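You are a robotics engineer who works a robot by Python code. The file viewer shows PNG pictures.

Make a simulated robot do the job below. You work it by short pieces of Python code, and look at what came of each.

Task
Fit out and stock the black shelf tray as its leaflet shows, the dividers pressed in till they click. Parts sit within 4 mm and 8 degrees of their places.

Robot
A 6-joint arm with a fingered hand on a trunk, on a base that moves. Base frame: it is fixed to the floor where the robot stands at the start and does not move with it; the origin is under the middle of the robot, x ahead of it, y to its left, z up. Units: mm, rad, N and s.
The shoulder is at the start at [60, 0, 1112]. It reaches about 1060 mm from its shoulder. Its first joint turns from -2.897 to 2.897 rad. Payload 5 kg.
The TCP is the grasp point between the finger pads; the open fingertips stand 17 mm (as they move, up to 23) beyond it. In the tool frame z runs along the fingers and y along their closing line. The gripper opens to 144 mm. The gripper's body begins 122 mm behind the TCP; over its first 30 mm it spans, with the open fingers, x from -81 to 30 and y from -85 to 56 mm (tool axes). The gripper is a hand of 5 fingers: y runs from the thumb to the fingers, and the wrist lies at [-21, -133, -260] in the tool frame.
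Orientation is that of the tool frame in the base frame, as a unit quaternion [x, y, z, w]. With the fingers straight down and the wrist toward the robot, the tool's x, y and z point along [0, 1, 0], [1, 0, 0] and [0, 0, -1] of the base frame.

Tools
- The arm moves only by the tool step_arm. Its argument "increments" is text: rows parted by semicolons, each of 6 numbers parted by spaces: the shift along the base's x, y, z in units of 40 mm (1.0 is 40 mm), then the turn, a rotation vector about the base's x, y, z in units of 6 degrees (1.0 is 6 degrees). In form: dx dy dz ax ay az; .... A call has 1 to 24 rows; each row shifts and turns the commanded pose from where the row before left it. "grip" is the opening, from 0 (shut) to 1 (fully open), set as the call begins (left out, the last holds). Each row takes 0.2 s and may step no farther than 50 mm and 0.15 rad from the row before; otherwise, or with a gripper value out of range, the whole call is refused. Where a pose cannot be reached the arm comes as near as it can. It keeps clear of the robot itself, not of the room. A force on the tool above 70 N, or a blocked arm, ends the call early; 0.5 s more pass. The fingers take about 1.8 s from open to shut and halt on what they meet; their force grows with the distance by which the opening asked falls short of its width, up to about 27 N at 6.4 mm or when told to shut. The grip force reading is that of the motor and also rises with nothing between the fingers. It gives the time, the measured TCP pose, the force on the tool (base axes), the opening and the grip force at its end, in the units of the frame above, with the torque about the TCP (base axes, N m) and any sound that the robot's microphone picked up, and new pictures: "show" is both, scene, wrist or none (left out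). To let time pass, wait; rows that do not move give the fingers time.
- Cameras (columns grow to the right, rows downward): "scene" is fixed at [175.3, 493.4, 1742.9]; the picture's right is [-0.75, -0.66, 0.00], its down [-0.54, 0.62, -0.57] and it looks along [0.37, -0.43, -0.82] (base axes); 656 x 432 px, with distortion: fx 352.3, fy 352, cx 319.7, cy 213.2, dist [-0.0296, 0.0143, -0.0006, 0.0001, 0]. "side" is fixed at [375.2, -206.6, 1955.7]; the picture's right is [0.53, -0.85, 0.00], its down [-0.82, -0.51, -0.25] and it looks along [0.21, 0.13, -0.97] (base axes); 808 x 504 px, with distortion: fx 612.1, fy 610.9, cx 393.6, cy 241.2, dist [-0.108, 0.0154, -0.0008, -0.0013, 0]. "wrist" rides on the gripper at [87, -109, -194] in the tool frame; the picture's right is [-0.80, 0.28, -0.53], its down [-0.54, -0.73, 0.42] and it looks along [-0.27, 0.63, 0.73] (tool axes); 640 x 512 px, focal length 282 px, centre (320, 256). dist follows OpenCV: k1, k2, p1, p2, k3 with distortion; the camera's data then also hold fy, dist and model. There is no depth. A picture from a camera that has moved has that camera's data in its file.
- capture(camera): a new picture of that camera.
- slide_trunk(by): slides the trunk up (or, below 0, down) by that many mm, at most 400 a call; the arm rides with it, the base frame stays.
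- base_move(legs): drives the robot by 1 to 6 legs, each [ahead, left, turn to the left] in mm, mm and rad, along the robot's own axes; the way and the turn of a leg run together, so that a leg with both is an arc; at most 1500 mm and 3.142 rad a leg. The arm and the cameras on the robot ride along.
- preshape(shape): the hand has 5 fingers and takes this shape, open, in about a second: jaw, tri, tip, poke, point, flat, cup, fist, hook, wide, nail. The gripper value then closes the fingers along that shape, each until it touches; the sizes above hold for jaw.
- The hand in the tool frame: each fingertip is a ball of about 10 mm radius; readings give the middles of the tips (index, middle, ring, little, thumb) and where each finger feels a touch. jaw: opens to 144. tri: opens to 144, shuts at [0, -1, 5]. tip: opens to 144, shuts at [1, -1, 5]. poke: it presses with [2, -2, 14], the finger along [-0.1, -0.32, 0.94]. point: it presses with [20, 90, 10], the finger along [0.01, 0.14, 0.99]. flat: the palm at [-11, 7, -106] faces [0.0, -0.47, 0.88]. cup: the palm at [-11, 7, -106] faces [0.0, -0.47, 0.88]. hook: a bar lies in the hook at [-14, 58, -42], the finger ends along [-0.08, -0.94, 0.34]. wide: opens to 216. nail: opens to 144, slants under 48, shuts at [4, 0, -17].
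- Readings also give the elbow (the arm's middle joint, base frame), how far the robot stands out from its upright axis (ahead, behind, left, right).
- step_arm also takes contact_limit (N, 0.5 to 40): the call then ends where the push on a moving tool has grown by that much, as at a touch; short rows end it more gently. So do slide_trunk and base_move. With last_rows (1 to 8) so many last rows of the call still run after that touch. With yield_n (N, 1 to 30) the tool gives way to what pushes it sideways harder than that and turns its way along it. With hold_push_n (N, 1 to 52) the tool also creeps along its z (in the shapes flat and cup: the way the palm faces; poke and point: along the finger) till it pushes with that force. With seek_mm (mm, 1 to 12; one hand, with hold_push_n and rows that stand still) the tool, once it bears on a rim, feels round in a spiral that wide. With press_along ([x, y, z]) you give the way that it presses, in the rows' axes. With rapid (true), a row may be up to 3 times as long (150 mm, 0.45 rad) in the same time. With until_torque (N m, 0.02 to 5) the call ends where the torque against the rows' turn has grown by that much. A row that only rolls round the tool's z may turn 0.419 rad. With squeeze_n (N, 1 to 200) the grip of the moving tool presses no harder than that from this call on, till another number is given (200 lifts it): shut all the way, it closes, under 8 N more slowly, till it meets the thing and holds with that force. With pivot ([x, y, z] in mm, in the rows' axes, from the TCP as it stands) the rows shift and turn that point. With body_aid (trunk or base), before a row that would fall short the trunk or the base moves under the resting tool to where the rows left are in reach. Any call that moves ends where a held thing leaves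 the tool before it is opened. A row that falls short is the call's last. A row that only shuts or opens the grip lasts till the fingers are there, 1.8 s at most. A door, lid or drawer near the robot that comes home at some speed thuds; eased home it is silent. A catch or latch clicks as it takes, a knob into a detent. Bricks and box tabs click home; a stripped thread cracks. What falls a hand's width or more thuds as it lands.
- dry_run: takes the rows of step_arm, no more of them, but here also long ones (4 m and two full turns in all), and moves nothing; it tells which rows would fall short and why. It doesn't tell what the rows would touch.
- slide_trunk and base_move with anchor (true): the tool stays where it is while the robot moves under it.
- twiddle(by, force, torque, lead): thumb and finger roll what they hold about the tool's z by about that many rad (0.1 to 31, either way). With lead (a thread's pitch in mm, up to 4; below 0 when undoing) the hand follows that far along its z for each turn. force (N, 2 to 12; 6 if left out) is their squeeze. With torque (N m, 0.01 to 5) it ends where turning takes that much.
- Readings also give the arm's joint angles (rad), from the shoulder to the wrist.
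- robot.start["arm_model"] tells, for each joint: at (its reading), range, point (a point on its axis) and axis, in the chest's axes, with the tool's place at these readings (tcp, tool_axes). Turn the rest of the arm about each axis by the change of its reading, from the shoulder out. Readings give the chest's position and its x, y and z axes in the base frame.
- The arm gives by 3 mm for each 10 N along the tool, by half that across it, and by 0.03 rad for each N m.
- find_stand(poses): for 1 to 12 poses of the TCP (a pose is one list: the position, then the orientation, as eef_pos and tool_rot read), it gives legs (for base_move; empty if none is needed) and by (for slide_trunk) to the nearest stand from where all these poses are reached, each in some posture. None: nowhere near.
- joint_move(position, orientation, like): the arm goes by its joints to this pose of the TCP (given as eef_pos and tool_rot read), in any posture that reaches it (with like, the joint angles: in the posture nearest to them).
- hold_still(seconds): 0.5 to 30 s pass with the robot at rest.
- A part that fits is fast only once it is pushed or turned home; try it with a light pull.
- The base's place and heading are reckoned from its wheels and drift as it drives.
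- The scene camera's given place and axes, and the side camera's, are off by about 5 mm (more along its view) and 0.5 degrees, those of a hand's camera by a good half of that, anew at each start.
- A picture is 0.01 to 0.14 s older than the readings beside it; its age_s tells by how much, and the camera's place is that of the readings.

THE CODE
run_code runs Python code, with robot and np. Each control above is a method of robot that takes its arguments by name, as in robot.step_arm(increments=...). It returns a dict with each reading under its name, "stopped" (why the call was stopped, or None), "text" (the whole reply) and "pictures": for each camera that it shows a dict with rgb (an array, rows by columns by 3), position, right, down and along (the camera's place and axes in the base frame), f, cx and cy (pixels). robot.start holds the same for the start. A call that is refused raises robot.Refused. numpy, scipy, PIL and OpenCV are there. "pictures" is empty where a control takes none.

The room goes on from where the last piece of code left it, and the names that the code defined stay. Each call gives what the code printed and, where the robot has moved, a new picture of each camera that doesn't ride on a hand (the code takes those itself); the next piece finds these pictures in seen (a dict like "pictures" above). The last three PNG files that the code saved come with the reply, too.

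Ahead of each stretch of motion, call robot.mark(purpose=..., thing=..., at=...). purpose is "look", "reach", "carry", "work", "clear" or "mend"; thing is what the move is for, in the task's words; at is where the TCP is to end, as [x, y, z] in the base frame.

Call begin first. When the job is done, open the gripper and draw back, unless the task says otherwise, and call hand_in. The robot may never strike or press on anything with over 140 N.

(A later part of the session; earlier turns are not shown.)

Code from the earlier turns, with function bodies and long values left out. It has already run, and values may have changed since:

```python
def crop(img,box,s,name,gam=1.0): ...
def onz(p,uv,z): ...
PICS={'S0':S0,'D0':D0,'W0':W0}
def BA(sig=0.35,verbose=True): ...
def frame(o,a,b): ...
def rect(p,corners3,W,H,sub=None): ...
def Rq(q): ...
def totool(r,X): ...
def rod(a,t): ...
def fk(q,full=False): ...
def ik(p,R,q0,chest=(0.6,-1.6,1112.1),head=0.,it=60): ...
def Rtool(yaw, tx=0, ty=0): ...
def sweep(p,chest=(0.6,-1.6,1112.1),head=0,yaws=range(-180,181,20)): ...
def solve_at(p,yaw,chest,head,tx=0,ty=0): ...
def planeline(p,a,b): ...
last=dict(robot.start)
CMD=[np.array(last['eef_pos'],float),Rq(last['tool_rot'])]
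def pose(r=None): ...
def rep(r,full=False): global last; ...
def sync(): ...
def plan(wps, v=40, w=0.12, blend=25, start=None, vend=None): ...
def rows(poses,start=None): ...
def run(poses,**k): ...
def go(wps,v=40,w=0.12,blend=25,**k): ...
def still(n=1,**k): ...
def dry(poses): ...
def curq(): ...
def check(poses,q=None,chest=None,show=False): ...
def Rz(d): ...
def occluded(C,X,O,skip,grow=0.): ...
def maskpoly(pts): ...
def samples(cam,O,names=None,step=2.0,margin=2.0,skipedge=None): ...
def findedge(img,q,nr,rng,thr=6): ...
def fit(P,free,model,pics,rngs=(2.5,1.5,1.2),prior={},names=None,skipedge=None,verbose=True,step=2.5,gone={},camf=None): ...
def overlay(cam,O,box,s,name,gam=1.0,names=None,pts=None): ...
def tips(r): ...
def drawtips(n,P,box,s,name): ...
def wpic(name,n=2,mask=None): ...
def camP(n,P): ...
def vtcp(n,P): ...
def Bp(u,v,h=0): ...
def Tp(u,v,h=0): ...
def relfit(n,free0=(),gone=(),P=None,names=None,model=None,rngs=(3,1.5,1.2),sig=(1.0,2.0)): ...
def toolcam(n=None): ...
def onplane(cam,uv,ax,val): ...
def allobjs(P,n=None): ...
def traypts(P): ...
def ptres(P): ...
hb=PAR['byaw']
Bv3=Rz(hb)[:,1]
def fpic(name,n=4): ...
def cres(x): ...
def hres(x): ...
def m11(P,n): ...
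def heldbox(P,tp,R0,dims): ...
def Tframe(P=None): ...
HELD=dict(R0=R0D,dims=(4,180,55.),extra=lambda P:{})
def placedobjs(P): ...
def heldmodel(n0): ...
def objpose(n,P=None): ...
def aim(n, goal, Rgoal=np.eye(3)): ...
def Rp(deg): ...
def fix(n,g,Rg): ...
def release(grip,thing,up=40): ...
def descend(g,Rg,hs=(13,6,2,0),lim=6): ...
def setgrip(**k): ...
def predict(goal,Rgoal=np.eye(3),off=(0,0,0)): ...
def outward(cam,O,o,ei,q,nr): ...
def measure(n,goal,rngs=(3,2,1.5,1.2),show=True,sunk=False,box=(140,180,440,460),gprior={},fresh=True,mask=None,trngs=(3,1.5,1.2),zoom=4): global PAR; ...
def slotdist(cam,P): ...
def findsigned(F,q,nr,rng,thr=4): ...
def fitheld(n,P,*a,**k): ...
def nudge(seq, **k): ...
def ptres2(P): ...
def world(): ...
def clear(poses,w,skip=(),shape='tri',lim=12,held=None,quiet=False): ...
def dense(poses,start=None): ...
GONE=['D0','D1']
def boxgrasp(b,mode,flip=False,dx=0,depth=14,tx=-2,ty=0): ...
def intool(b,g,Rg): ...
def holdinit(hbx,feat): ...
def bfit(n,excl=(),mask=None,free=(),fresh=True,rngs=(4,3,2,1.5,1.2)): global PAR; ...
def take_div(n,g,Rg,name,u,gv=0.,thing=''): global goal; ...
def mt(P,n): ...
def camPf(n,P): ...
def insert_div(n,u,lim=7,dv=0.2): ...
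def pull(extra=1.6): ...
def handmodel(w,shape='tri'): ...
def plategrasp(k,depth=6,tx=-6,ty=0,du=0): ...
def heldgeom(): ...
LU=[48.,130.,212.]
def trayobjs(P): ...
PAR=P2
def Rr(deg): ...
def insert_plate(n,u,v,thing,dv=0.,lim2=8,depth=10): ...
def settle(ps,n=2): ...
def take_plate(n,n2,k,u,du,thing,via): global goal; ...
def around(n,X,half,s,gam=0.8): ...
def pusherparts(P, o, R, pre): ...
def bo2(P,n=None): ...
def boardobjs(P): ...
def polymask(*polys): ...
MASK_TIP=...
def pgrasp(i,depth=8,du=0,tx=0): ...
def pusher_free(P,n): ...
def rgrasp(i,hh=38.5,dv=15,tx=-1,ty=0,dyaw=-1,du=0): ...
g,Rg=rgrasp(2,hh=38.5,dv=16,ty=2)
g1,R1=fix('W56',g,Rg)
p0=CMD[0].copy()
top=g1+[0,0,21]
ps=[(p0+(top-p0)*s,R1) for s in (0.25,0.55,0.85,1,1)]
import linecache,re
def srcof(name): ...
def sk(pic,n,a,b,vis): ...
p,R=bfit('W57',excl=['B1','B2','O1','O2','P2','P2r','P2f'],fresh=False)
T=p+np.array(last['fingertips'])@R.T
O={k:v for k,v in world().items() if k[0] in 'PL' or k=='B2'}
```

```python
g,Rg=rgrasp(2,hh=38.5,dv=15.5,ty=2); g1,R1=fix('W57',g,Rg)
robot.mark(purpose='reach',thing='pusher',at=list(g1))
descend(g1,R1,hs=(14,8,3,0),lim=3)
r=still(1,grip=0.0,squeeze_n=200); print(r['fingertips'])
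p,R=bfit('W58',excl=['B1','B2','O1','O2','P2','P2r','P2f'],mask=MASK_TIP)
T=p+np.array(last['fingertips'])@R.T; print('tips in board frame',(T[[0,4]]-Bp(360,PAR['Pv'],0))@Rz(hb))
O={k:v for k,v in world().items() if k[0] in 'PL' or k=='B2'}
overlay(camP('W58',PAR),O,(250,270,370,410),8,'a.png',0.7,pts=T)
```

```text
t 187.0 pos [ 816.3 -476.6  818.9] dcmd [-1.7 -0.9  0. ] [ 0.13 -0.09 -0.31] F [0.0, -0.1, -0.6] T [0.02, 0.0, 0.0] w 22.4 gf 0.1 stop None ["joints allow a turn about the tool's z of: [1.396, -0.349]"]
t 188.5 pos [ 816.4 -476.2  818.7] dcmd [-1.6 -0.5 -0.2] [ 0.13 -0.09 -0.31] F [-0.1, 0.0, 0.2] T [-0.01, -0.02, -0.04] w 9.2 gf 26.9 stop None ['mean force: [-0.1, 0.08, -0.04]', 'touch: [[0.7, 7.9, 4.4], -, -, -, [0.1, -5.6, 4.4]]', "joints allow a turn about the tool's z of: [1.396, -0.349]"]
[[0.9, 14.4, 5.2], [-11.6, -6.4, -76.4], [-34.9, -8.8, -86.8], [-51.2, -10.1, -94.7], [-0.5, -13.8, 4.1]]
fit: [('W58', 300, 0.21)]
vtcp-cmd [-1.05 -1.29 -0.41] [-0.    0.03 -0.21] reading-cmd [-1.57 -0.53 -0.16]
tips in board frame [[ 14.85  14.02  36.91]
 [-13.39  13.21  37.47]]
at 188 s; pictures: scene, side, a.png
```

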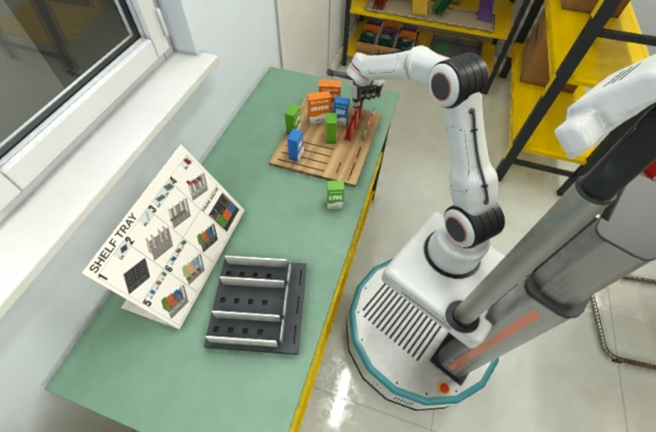

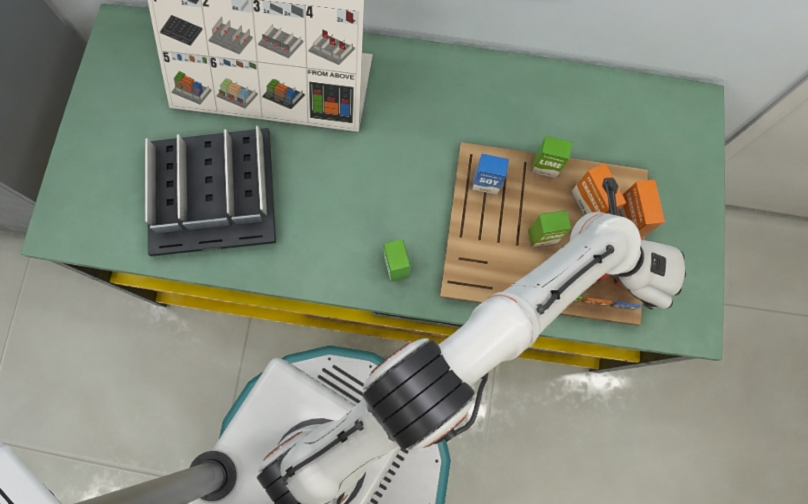

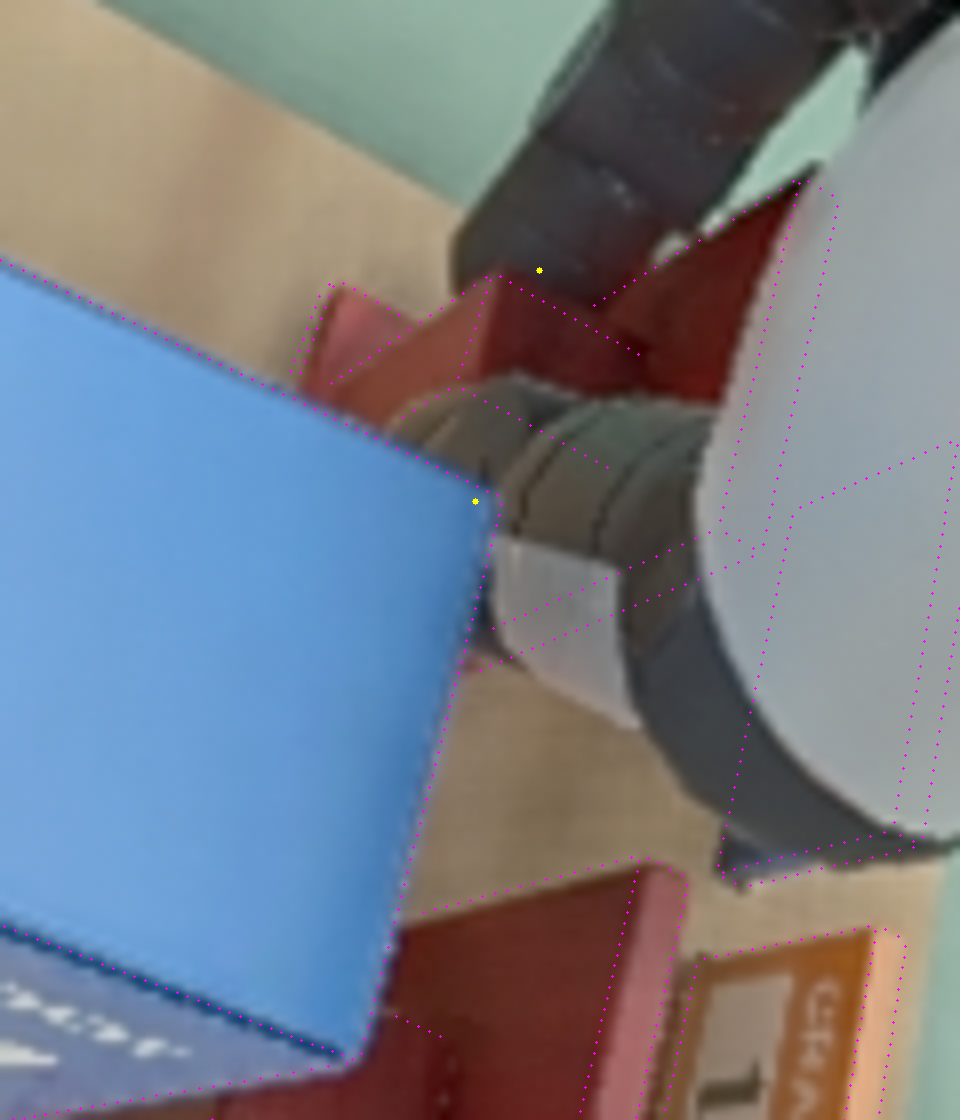

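```python
PEGV=12.0
def pobjs(P,tp):
    c,R,h=heldbox(P,tp,HELD['R0'],HELD['dims']); o=c-R[:,2]*h[2]
    O=pusherparts(P,o-R[:,1]*PEGV,R,'H'); O['Hp']=(o-R[:,2]*5,R,np.array([7,7,5.])); return O
def pskip(o,a,b,vis):
    if o=='Hr' and ((a[2]==-1 and b[2]==-1) or (a[1]==-1 and b[1]==-1)): return True
    if o=='Hf' and (a[1]==-1 and b[1]==-1): return True
    if o=='Hp': return True
    if o=='H' and a[1]==1 and b[1]==1 and a[2]==-1 and b[2]==-1: return True
    return False
def holdpusher(i,n):
    p,R=vtcp(n,PAR); c=Bp(PAR[f'Pu{i}'],PAR['Pv']+PEGV,69.4/2)
    holdinit(((c-p)@R,R.T@Rz(hb),np.array([20,14,69.4/2])),'red'); HELD.update(objs=pobjs,skip=pskip)
    GONE.extend([f'P{i}',f'P{i}r',f'P{i}f'])
def pheld(): c,R,h=heldgeom(); return c-R[:,2]*5,R,h+[0,0,5]
holdpusher(2,'W58')
goal=(LU[1],147.2,20.)
hp_,hR=predict(goal,off=(0,-0.6,-1.0)); print(hp_)
print('seat',end=' '); clear(predict((LU[1],147.2,0)),16,shape='tip',lim=15)
print('narrow seat',end=' '); clear(predict((LU[0],187.2,0)),9,shape='tip',lim=15); clear(predict((LU[0],187.2,6)),15,shape='tip',lim=15)
p0=CMD[0].copy(); s=(p0+[0,0,13],CMD[1])
ps=[(p0+[0,0,4],CMD[1]),s]+plan([(p0+[0,0,105]-Bv3*4,None),(Bp(250,60,175),Rtool(hb+2,-1,2)),(Bp(-130,140,175),Rtool(hb+10,-1,2)),(hp_+[0,0,75],hR),(hp_,hR)],v=47,blend=20,start=s)
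check(ps); clear(dense(ps)[12:],9,shape='tip',held=pheld(),lim=20)
```

```text
[551.07 351.75 841.59]
seat clearance {'pd1': (11.5, 'thumb0', 0), 'pd2': (7.6, 'index0', 0)}
narrow seat clearance {'pd0': (-0.2, 'thumb0', 0), 'pd1': (-2.9, 'index0', 0)}
clearance {'pd0': (0.8, 'thumb0', 0), 'pd1': (-1.3, 'index0', 0)}
26 rows; max err 0.0 max dq [0.11 0.11 0.14 0.05 0.09 0.12] min|q5| 0.76 end [-1.19  0.68  1.3  -1.16  1.86  1.67]
clearance {'B2': (19.9, 'thumb1', 0), 'tray': (11.0, 'held', 91)}
at 188 s; pictures: none, as the robot has not moved
```

```python
robot.mark(purpose='carry',thing='pusher',at=list(hp_-[0,0,20]))
r=run(ps[:2],contact_limit=12)
assert not r['stopped']
r=run(settle(ps[2:],2))
wpic('W59',4,MASK_TIP)
O=heldmodel('W59')(PAR,'W59'); O.pop('held'); O.update(pobjs(PAR,vtcp('W59',PAR)))
overlay(camP('W59',PAR),O,(180,220,400,460),5,'a.png',0.6)
crop(PICS['W59']['rgb'],(255,280,365,380),10,'b.png',0.6)
```

```text
t 189.4 pos [ 818.4 -473.   832.4] dcmd [0.4 2.7 0.5] [ 0.06 -0.34 -0.2 ] F [-0.2, -0.1, -0.4] T [-0.01, -0.02, -0.01] w 9.2 gf 27.6 stop None ['touch: [[1.2, 8.2, 5.4], -, -, -, [-0.5, -6.6, 4.2]]', "joints allow a turn about the tool's z of: [1.396, -0.524]"]
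t 195.3 pos [551.7 352.3 841.1] dcmd [ 0.6  0.5 -0.5] [-0.04 -0.11 -0.02] F [-0.2, -0.1, 0.8] T [0.02, -0.02, 0.0] w 8.7 gf 27.1 stop None ['touch: [[0.8, 7.9, 4.8], -, -, -, [0.9, -5.7, 4.2]]', "joints allow a turn about the tool's z of: [1.047, -1.571]"]
t 195.8 pos [551.6 352.3 841.1] dcmd [ 0.5  0.5 -0.5] [-0.04 -0.11 -0.02] F [0.0, 0.3, -1.0] T [0.06, -0.02, -0.01] w 8.7 gf 26.6 stop None ['mean force: [0.51, 0.36, -0.32]', 'touch: [[0.7, 8.1, 4.9], -, -, -, [1.2, -5.4, 3.7]]', "joints allow a turn about the tool's z of: [1.047, -1.571]"]
at 196 s; pictures: scene, side, a.png, b.png
```

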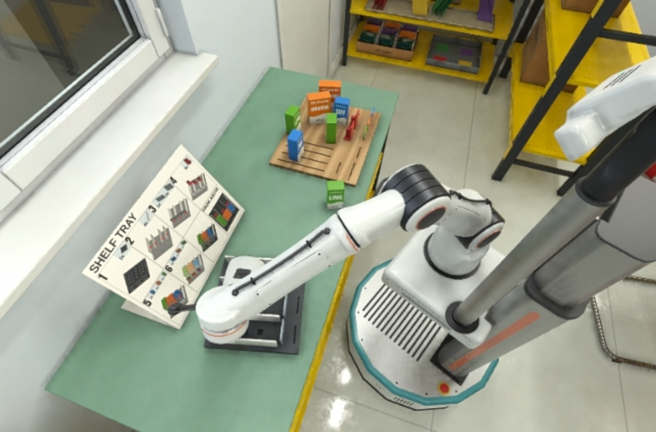

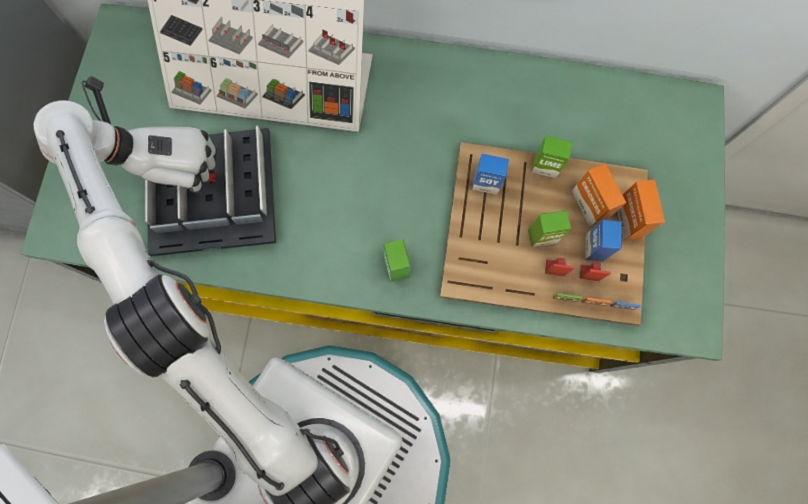

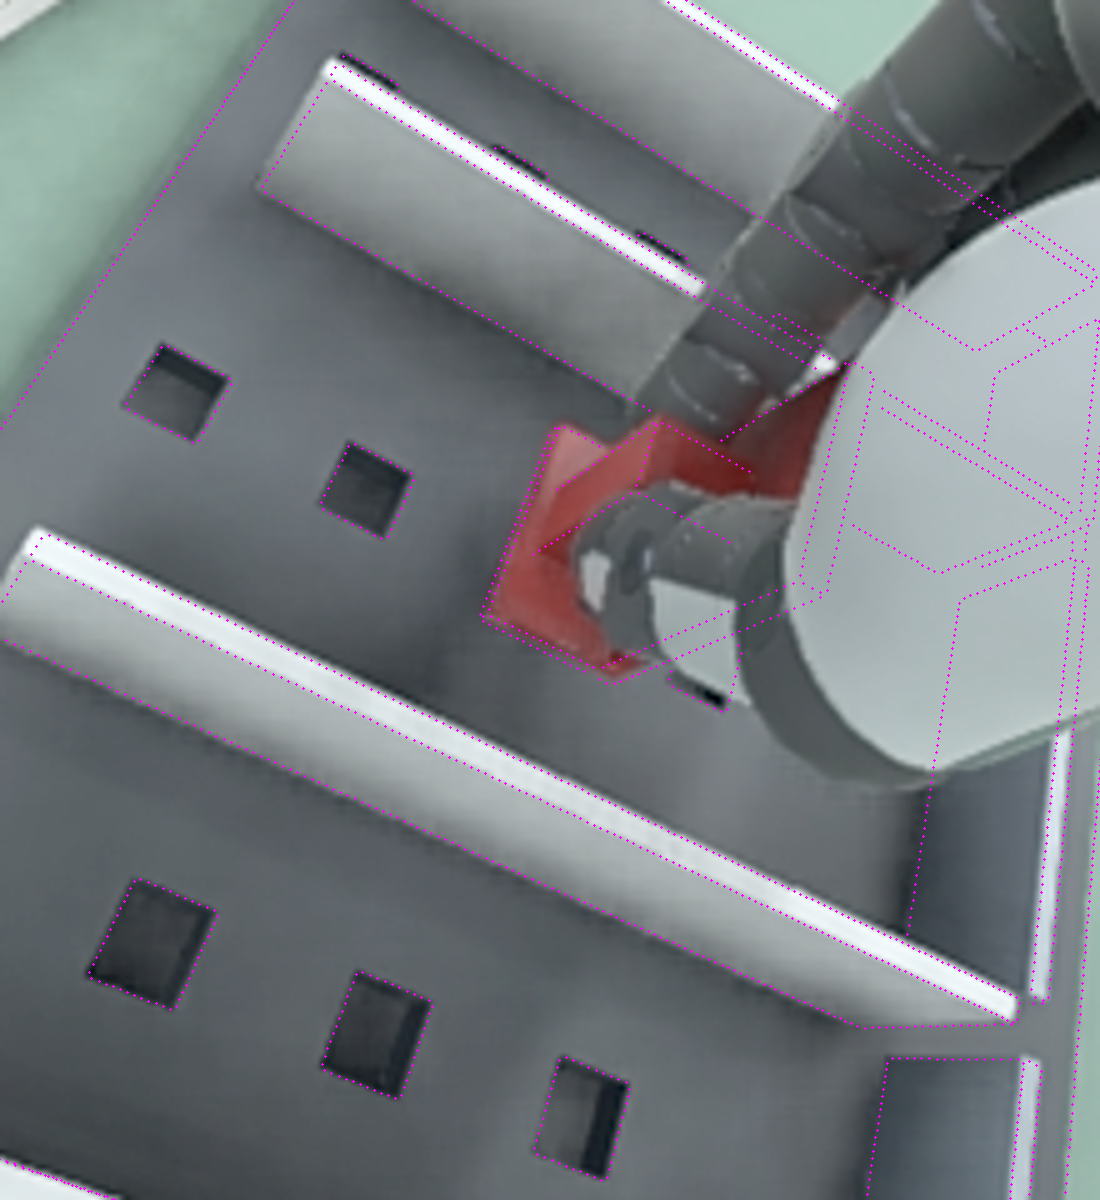

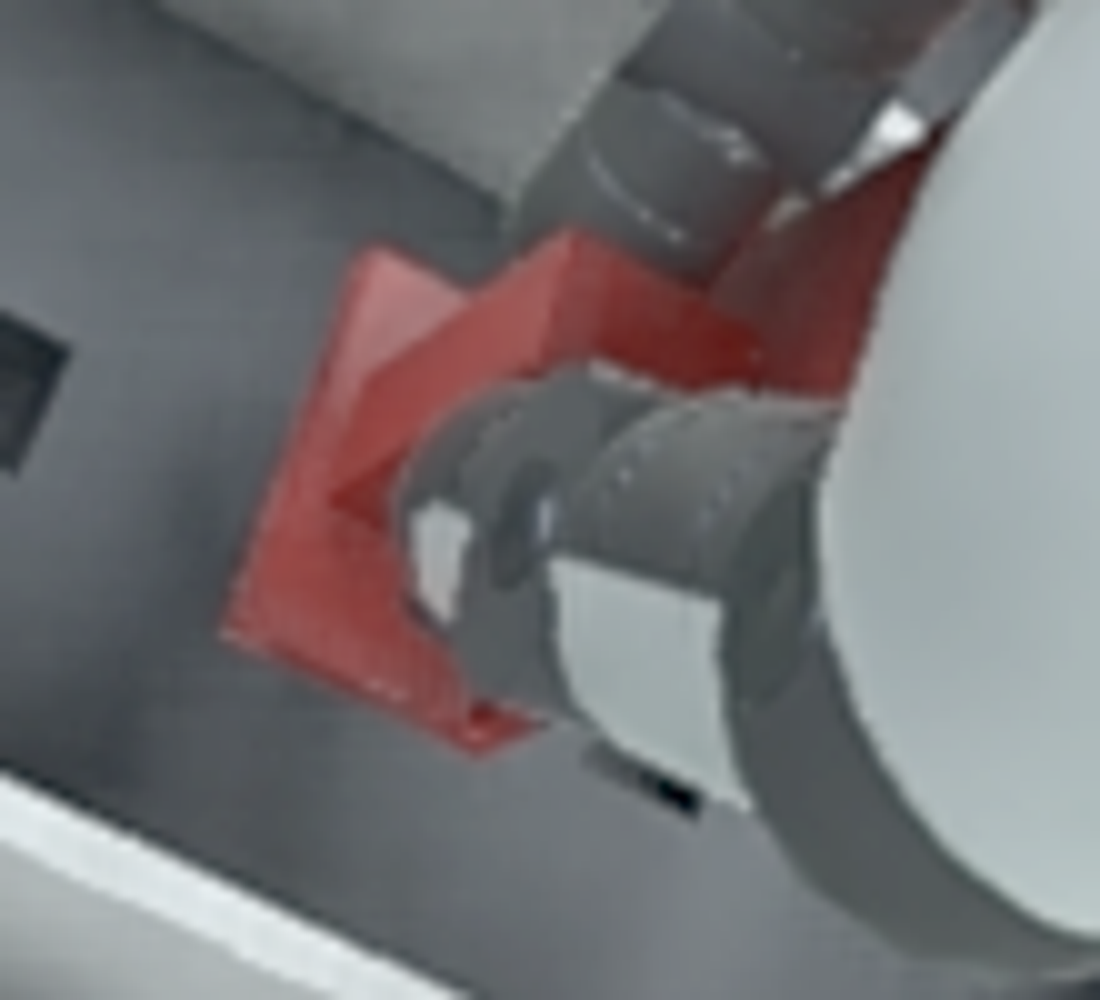

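```python
print({k:round(float(PAR[k]),2) for k in ['Lv','Fv0','Fv1','Fv2','Pv','Dv']})
PAR.update(pFd=23.1); PEGV=11.7
def zoomed(poly,o=(255,280),s=10): return [(o[0]+x/s,o[1]+y/s) for x,y in poly]
THUMB_RIB=zoomed([(375,500),(400,430),(500,365),(600,340),(740,375),(830,385),(925,130),(1100,-100),(1100,1100),(700,1000),(560,760),(545,690),(460,690),(390,600)])
MASK_RIB=polymask(THUMB_RIB,[(304,296),(330,240),(392,175),(450,170),(640,255),(640,512),(600,512),(480,410),(455,355),(375,385),(340,380),(338,330),(348,286),(333,296),(322,302),(312,297)])
PICS['W59']['mask']=MASK_RIB
GPP=dict(gu=(None,1),gv=(None,1.5),gz=(None,0.7),gru=(None,3),grv=(None,1.5),grz=(None,2))
measure('W59',goal,fresh=False,gprior=GPP,box=(255,280,365,380),zoom=10,rngs=(2,1.5,1.2))
D=fpic('D59') if 0 else None
cam=camP('D39',PAR); sd=dict(cam); sd['rgb']=seen['side']['rgb']
overlay(sd,{'h':(Bp(360,PAR['Pv']+PEGV,0),Rz(hb),np.array([7.25,7.25,0])),'f':(Bp(155,30,0),Rz(hb),np.array([28.3,2.3,0])),'b':boardobjs(PAR)['board']},(600,255,660,315),14,'b.png')
```

```text
{'Lv': 30.0, 'Fv0': 80.0, 'Fv1': 30.0, 'Fv2': 30.0, 'Pv': 78.07, 'Dv': 215.0}
fit: [('W59', 424, 0.15)]
held (170, 0.24, 0.65) grip [1.86, -2.11, 27.38, 0.09, 0.76, 0.13] | bottom off [ 1.05  0.33 19.08] rot [-0.07  0.59  0.12] | vtcp-cmd [ 0.73  0.41 -1.73]
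at 196 s; pictures: a.png, b.png
```

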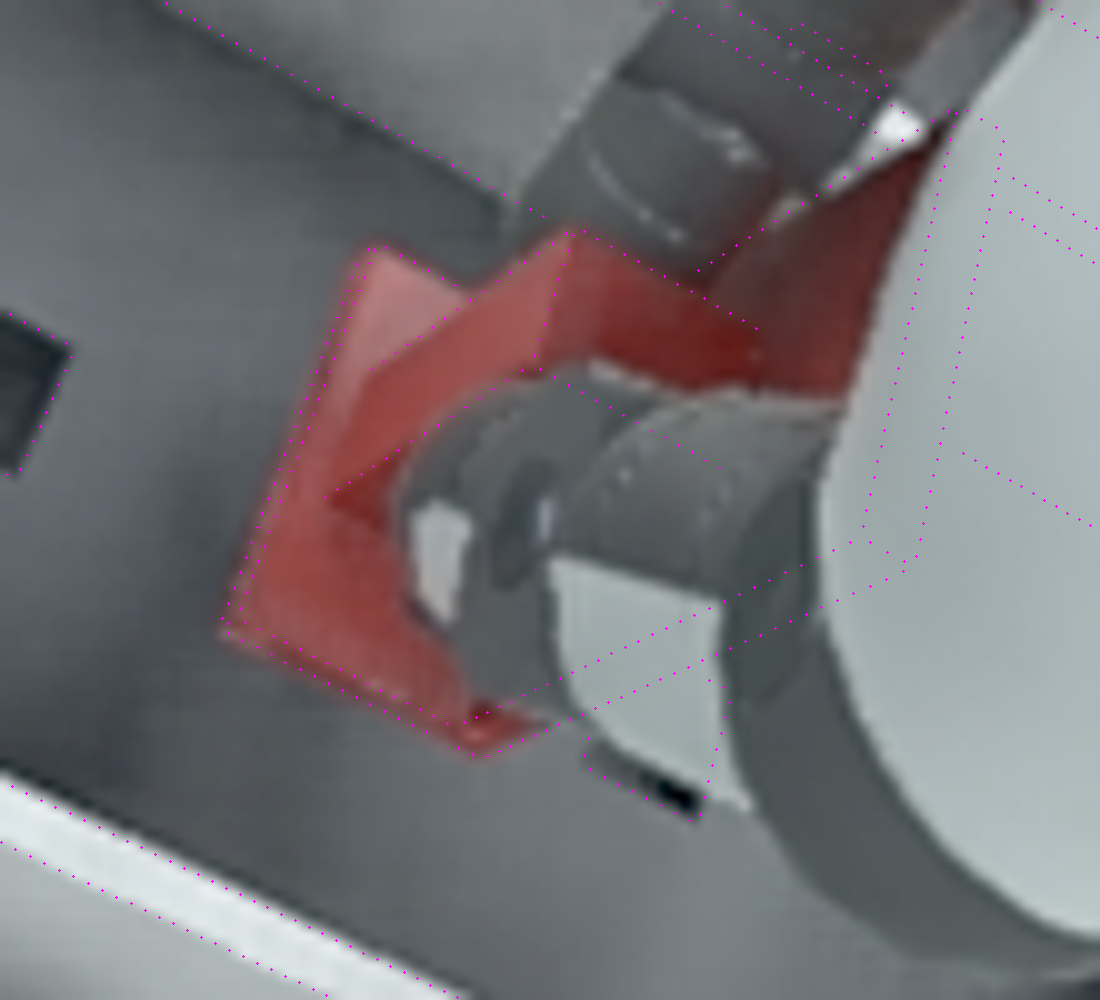

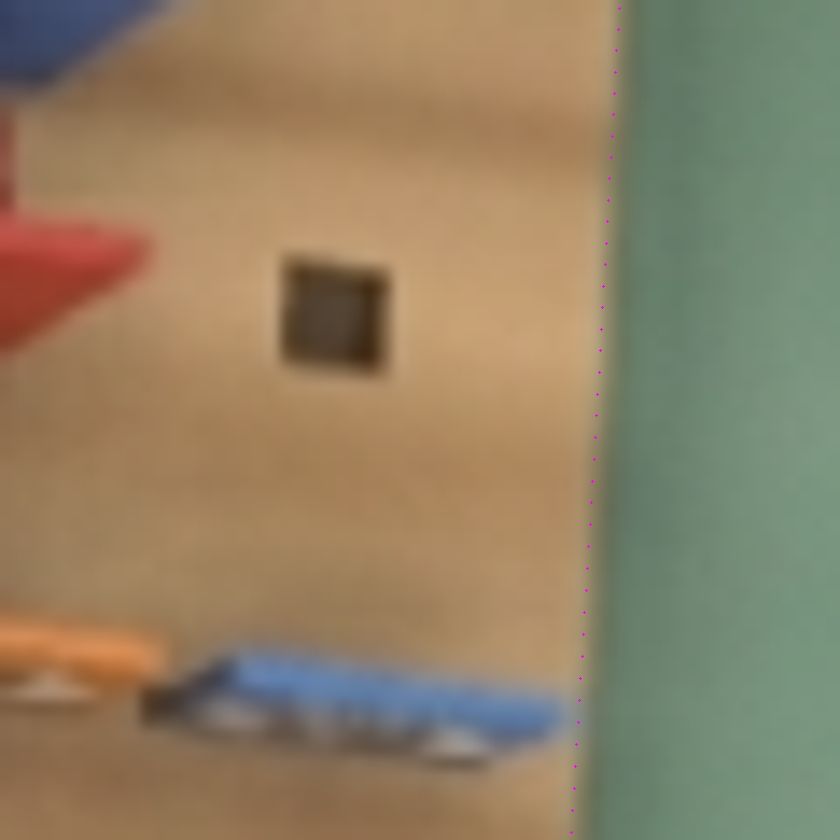

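```python
X=onz(cam,np.array([[600+334/14-0.5,255+317/14-0.5]]),PAR['bz']); print('board hole',(np.array(X).ravel()-Bp(0,0,0))@Rz(hb))
r=run([aim('W59',(LU[1],147.2,h)) for h in (16,13,13,13)],contact_limit=4)
measure('W60',goal,mask=MASK_RIB,gprior=GPP,box=(255,280,365,380),zoom=10,rngs=(2,1.5,1.2))
```

```text
board hole [360.67  90.63   0.  ]
t 196.8 pos [550.7 353.6 834.7] dcmd [ 0.8  0.9 -0.8] [-0.13  0.02  0.09] F [0.4, 0.0, 0.1] T [0.02, -0.02, 0.01] w 8.7 gf 26.8 stop None ['mean force: [0.12, -0.12, -0.22]', 'touch: [[0.9, 7.6, 4.8], -, -, -, [0.6, -5.4, 4.0]]', "joints allow a turn about the tool's z of: [1.047, -1.745]"]
fit: [('W60', 436, 0.16)]
held (178, 0.24, 0.63) grip [2.3, -2.3, 26.86, 0.18, 0.99, -0.27] | bottom off [ 0.63 -0.2  13.96] rot [-0.03  0.15 -0.29] | vtcp-cmd [ 0.94  0.08 -0.28]
at 197 s; pictures: scene, side, a.png
```

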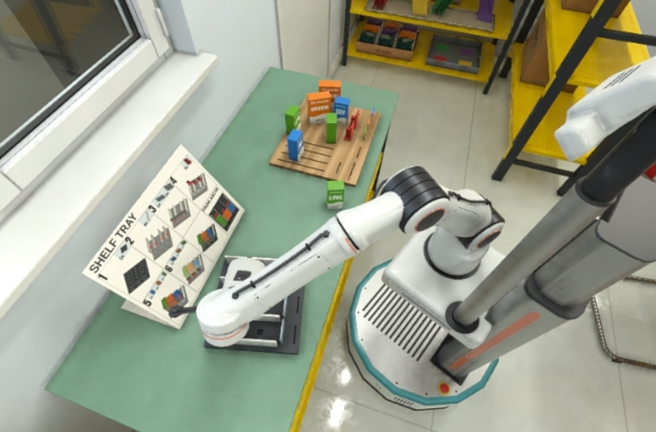

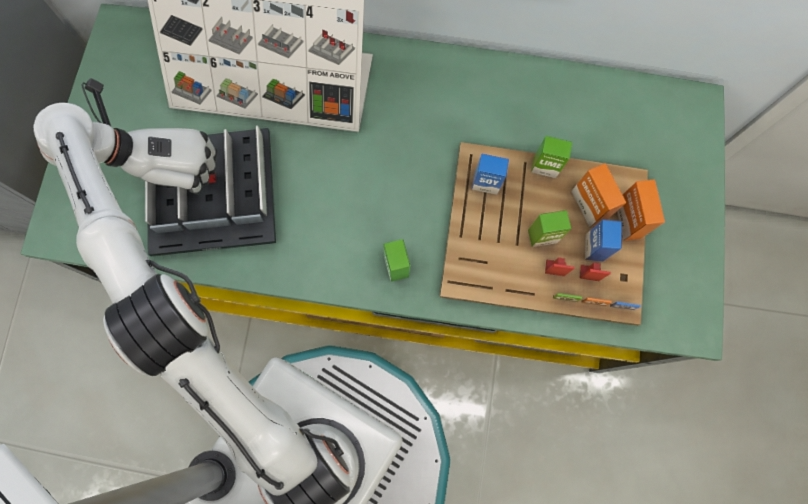

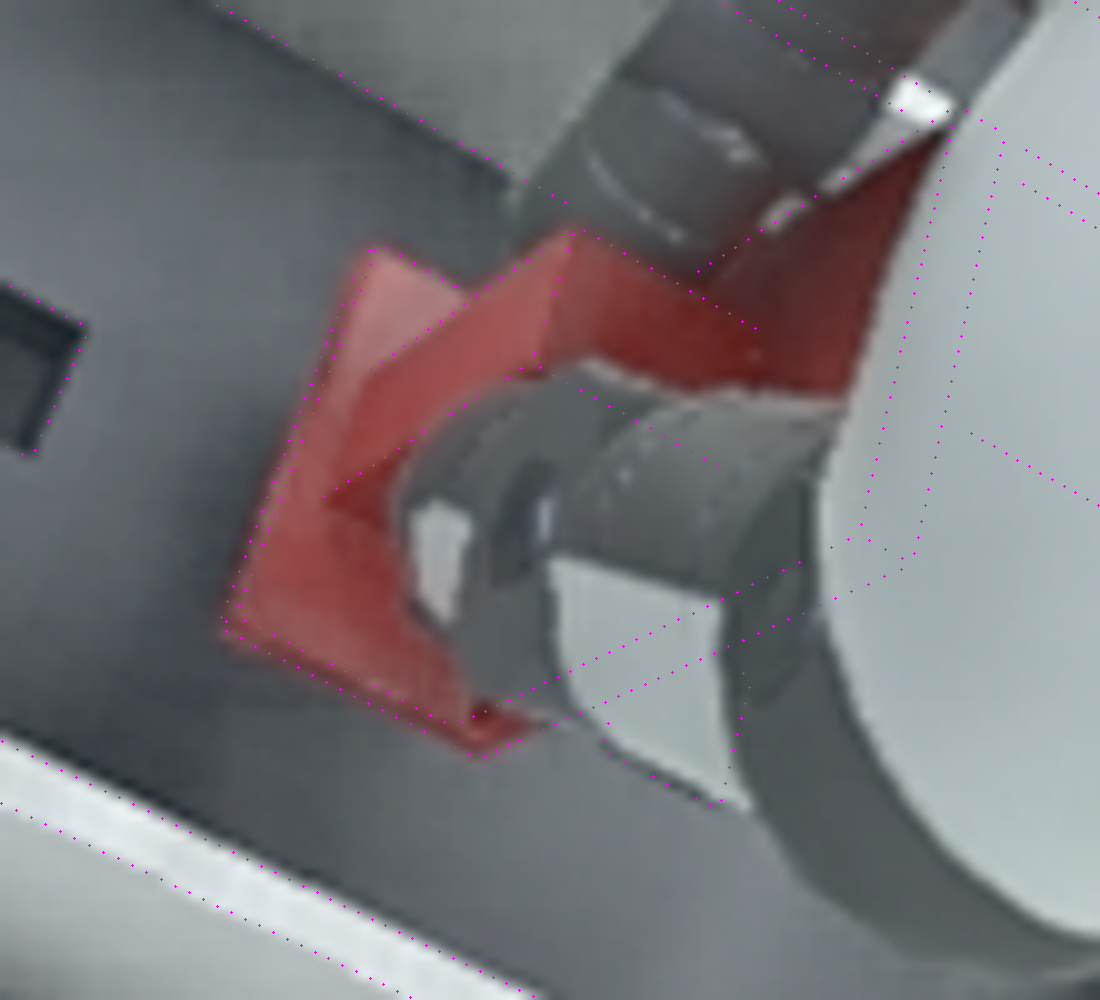

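```python
robot.mark(purpose='work',thing='pusher',at=list(aim('W60',(LU[1],147.2,0))[0]))
r=run([aim('W60',(LU[1],147.1,h)) for h in (12,10.5,9,7,4.5,2,0,-1.5,-3)],contact_limit=5)
measure('W61',goal,mask=MASK_RIB,gprior=GPP,box=(255,280,365,380),zoom=10,rngs=(2,1.5,1.2))
```

```text
t 198.5 pos [549.4 355.3 829.8] dcmd [-0.1  2.  11.3] [-0.1  -0.01 -0.2 ] F [0.2, -0.3, 1.0] T [0.0, -0.01, -0.03] w 8.7 gf 26.4 stop stopped in row 6: the force on the tool changed by as much as was asked; the commanded pose now lies on the row's line, as far along as the tool got ['touch: [[0.9, 7.6, 5.6], -, -, -, [0.8, -6.2, 3.1]]', "joints allow a turn about the tool's z of: [1.92, -1.745]", "stopped in row 6: the force on the tool changed by as much as was asked; the commanded pose now lies on the row's line, as far along as the tool got"]
fit: [('W61', 413, 0.14)]
held (177, 0.25, 0.65) grip [2.32, -2.19, 26.85, -0.07, 0.94, -0.22] | bottom off [-0.99 -1.11  8.84] rot [-0.25  0.17 -0.23] | vtcp-cmd [-0.18 -1.69  0.32]
at 198 s; pictures: scene, side, a.png
```

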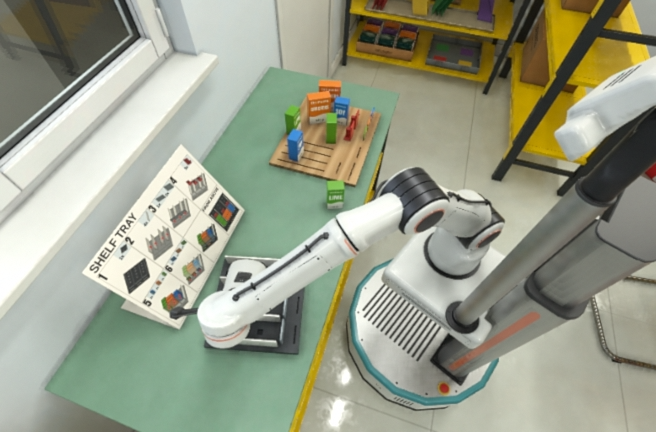

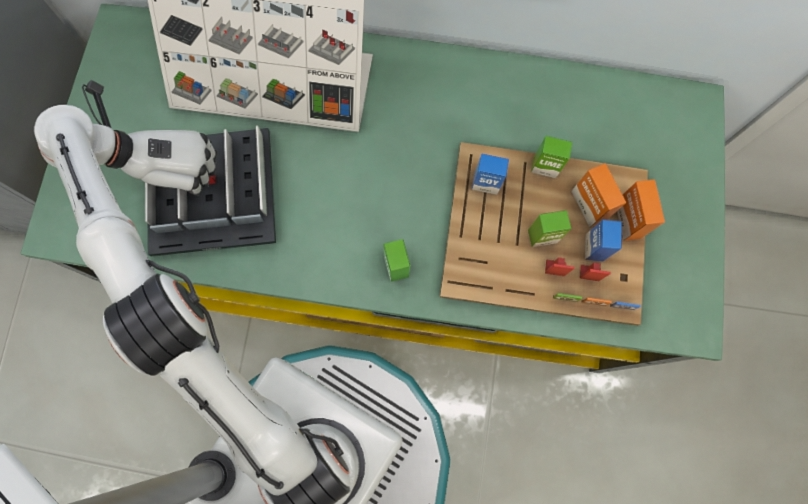

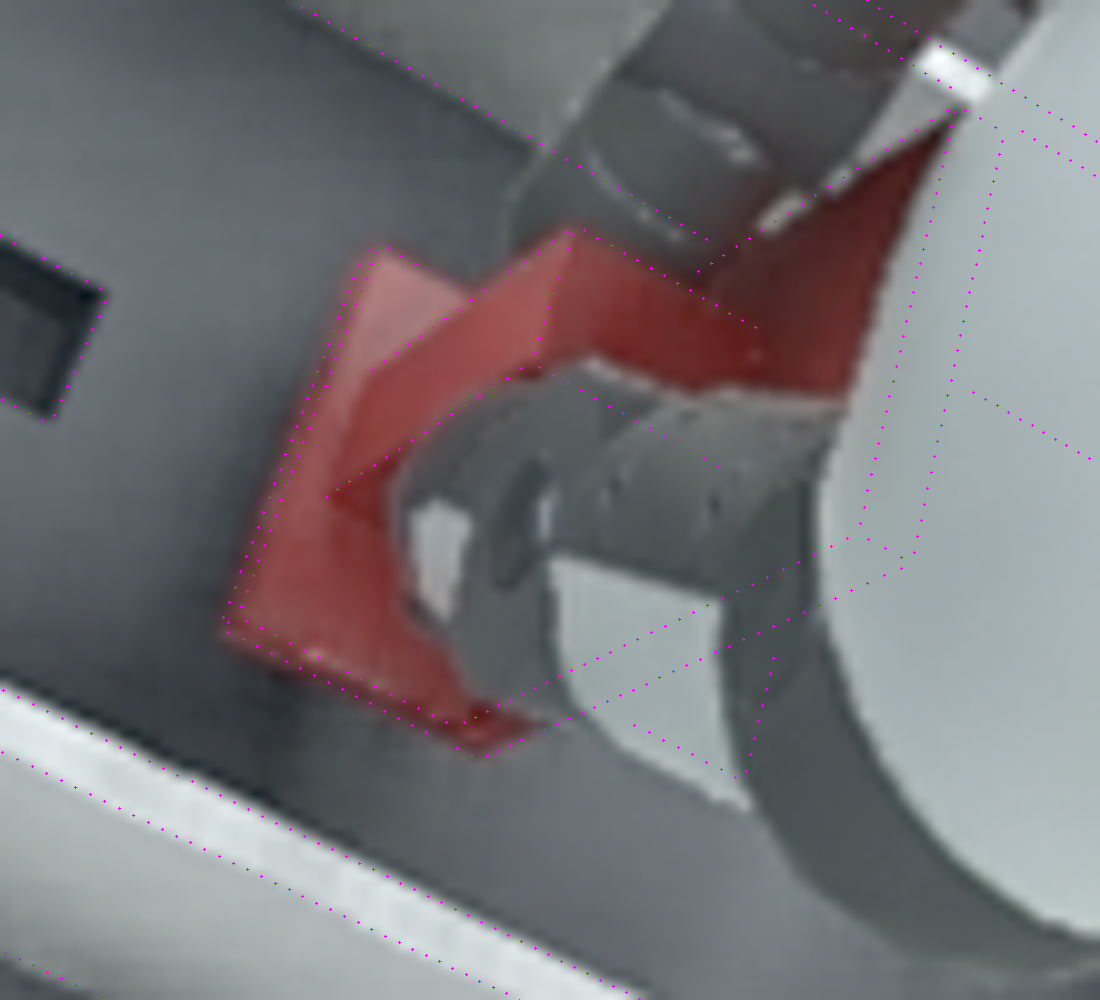

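```python
r=run([aim('W61',(LU[1],147.1,h)) for h in (8.8,8.6,8.4)])
measure('W62',goal,mask=MASK_RIB,gprior=GPP,show=False,rngs=(2,1.5,1.2))
```

```text
t 199.3 pos [551.2 355.3 829. ] dcmd [ 0.6  0.2 -0.4] [0.05 0.08 0.03] F [0.1, -0.6, 2.8] T [-0.07, 0.0, -0.04] w 8.7 gf 27.0 stop None ['touch: [[1.2, 8.0, 4.9], -, -, -, [1.5, -6.3, 4.1]]', "joints allow a turn about the tool's z of: [1.92, -1.745]"]
fit: [('W62', 423, 0.14)]
held (172, 0.21, 0.68) grip [1.88, -1.54, 27.05, -1.2, 0.24, -0.31] | bottom off [ 0.49 -0.54  8.72] rot [-1.17 -0.87 -0.04] | vtcp-cmd [ 0.04 -1.46  0.42]
at 199 s; pictures: scene, side
```

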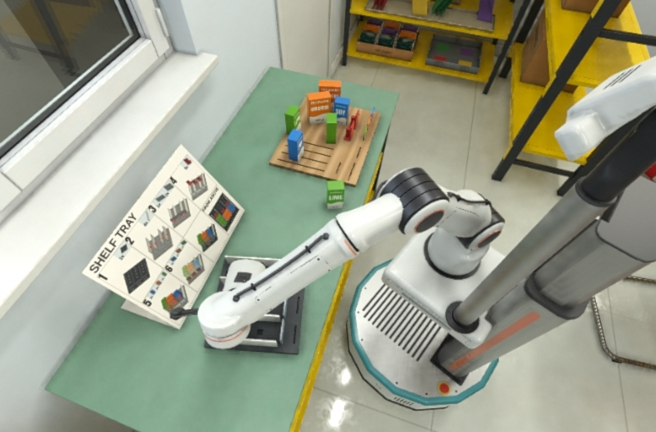

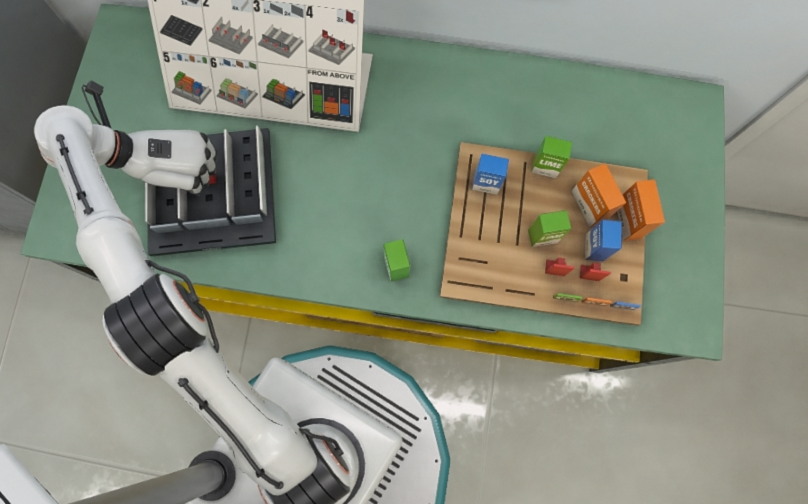

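```python
r=run([aim('W62',(LU[1],147.25,h)) for h in (9.6,9.6,9.6)])
measure('W63',goal,mask=MASK_RIB,gprior=GPP,box=(255,280,365,380),zoom=10,rngs=(2,1.5,1.2))
```

```text
t 200.1 pos [550.1 354.1 830.2] dcmd [-0.3 -0.7 -0.1] [-0.38  0.07  0.01] F [-0.2, -0.5, 0.9] T [-0.06, -0.01, -0.01] w 8.7 gf 26.7 stop None ['mean force: [0.2, -0.64, -0.34]', 'touch: [[1.1, 8.3, 5.6], -, -, -, [0.9, -6.3, 3.6]]', "joints allow a turn about the tool's z of: [1.92, -1.571]"]
fit: [('W63', 425, 0.14)]
held (172, 0.27, 0.65) grip [1.66, -1.18, 27.43, -1.42, 0.43, -0.46] | bottom off [-0.43 -0.36  9.37] rot [-0.33 -0.02 -0.25] | vtcp-cmd [-0.36 -1.62 -0.2 ]
at 200 s; pictures: scene, side, a.png
```

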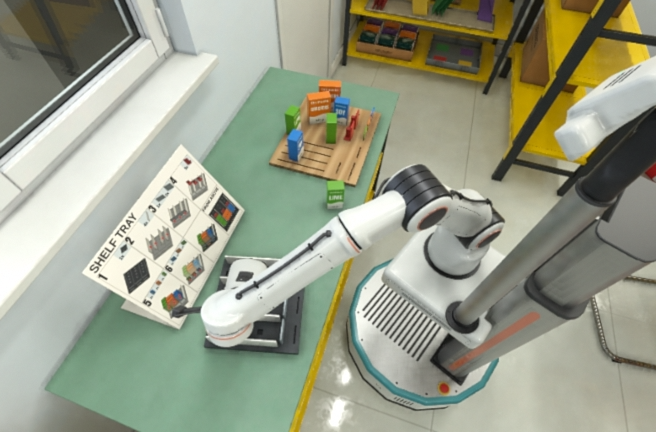

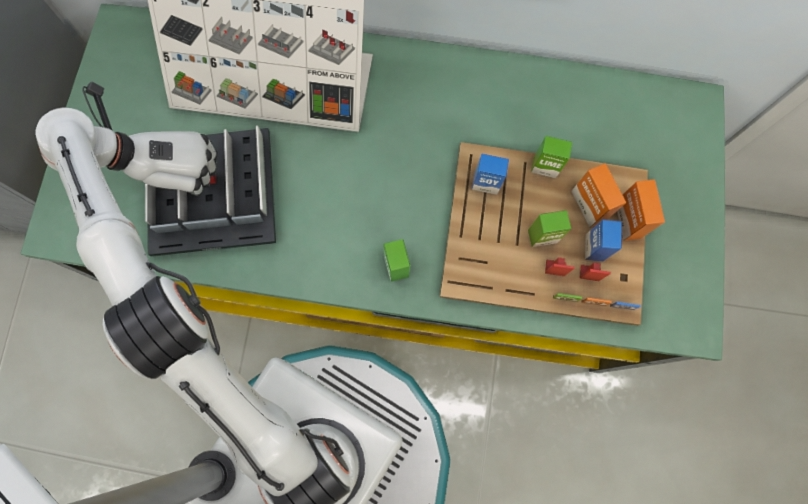

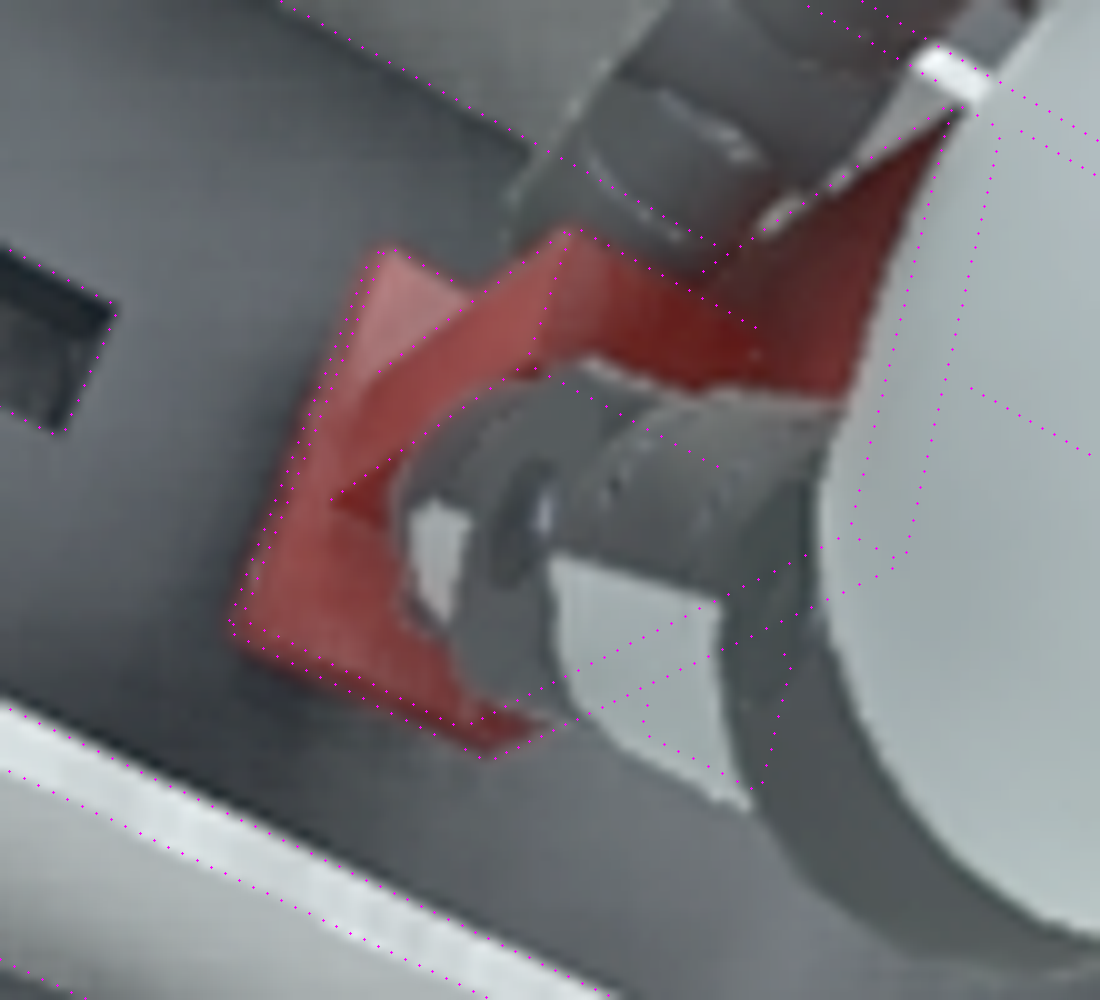

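```python
r=robot.step_arm(increments='0 0 0 0 0 0; 0 0 0 0 0 0',hold_push_n=8,seek_mm=2,press_along=[0,0,-1]); rep(r); sync(); print(r['text'][-500:])
measure('W64',goal,mask=MASK_RIB,gprior=GPP,box=(255,280,365,380),zoom=10,rngs=(3,2,1.5,1.2))
```

```text
t 205.1 pos [548.9 352.8 819.4] dcmd [ -1.5  -2.  -10.9] [-0.81 -0.43 -0.01] F [-1.3, -0.6, 0.6] T [0.02, 0.02, 0.02] w 8.6 gf 27.0 stop stopped in row 2: it sank and bears again, or is held from two sides; the commanded pose is now the measured one ['mean force: [-0.51, -0.57, 4.18]', 'touch: [[1.7, 7.1, 4.7], -, -, -, [0.6, -6.6, 4.3]]', "joints allow a turn about the tool's z of: [1.92, -1.745]", 'the tool went since the first touch: [0.0, -1.4, -10.0]', 'stopped in row 2: it sank and bears again, or is held from two sides; the commanded pose is now the measured one']
.1, 84.1, 1221.4]
joints allow a turn about the tool's z of: [1.92, -1.745]
the tool went since the first touch: [0.0, -1.4, -10.0]
trunk travel left (down, up): [-382.0, 208.0]
robot x, y, heading: [141.6, -153.8, -0.001]
stands out: [459.0, 319.0, 674.0, 319.0]
chest position: [139.7, -152.6, 972.1]
chest axes: [[1.0, -0.0001, -0.0003], [0.0001, 1.0, -0.0021], [0.0003, 0.0021, 1.0]]
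stopped in row 2: it sank and bears again, or is held from two sides; the commanded pose is now the measured one
fit: [('W64', 432, 0.15)]
held (124, 0.25, 0.6) grip [1.44, -1.12, 27.52, -1.2, 0.71, -2.57] | bottom off [ 0.62 -0.79 -1.02] rot [ 0.02 -0.3  -2.3 ] | vtcp-cmd [ 1.25 -1.05  0.23]
at 205 s; pictures: scene, side, a.png
```

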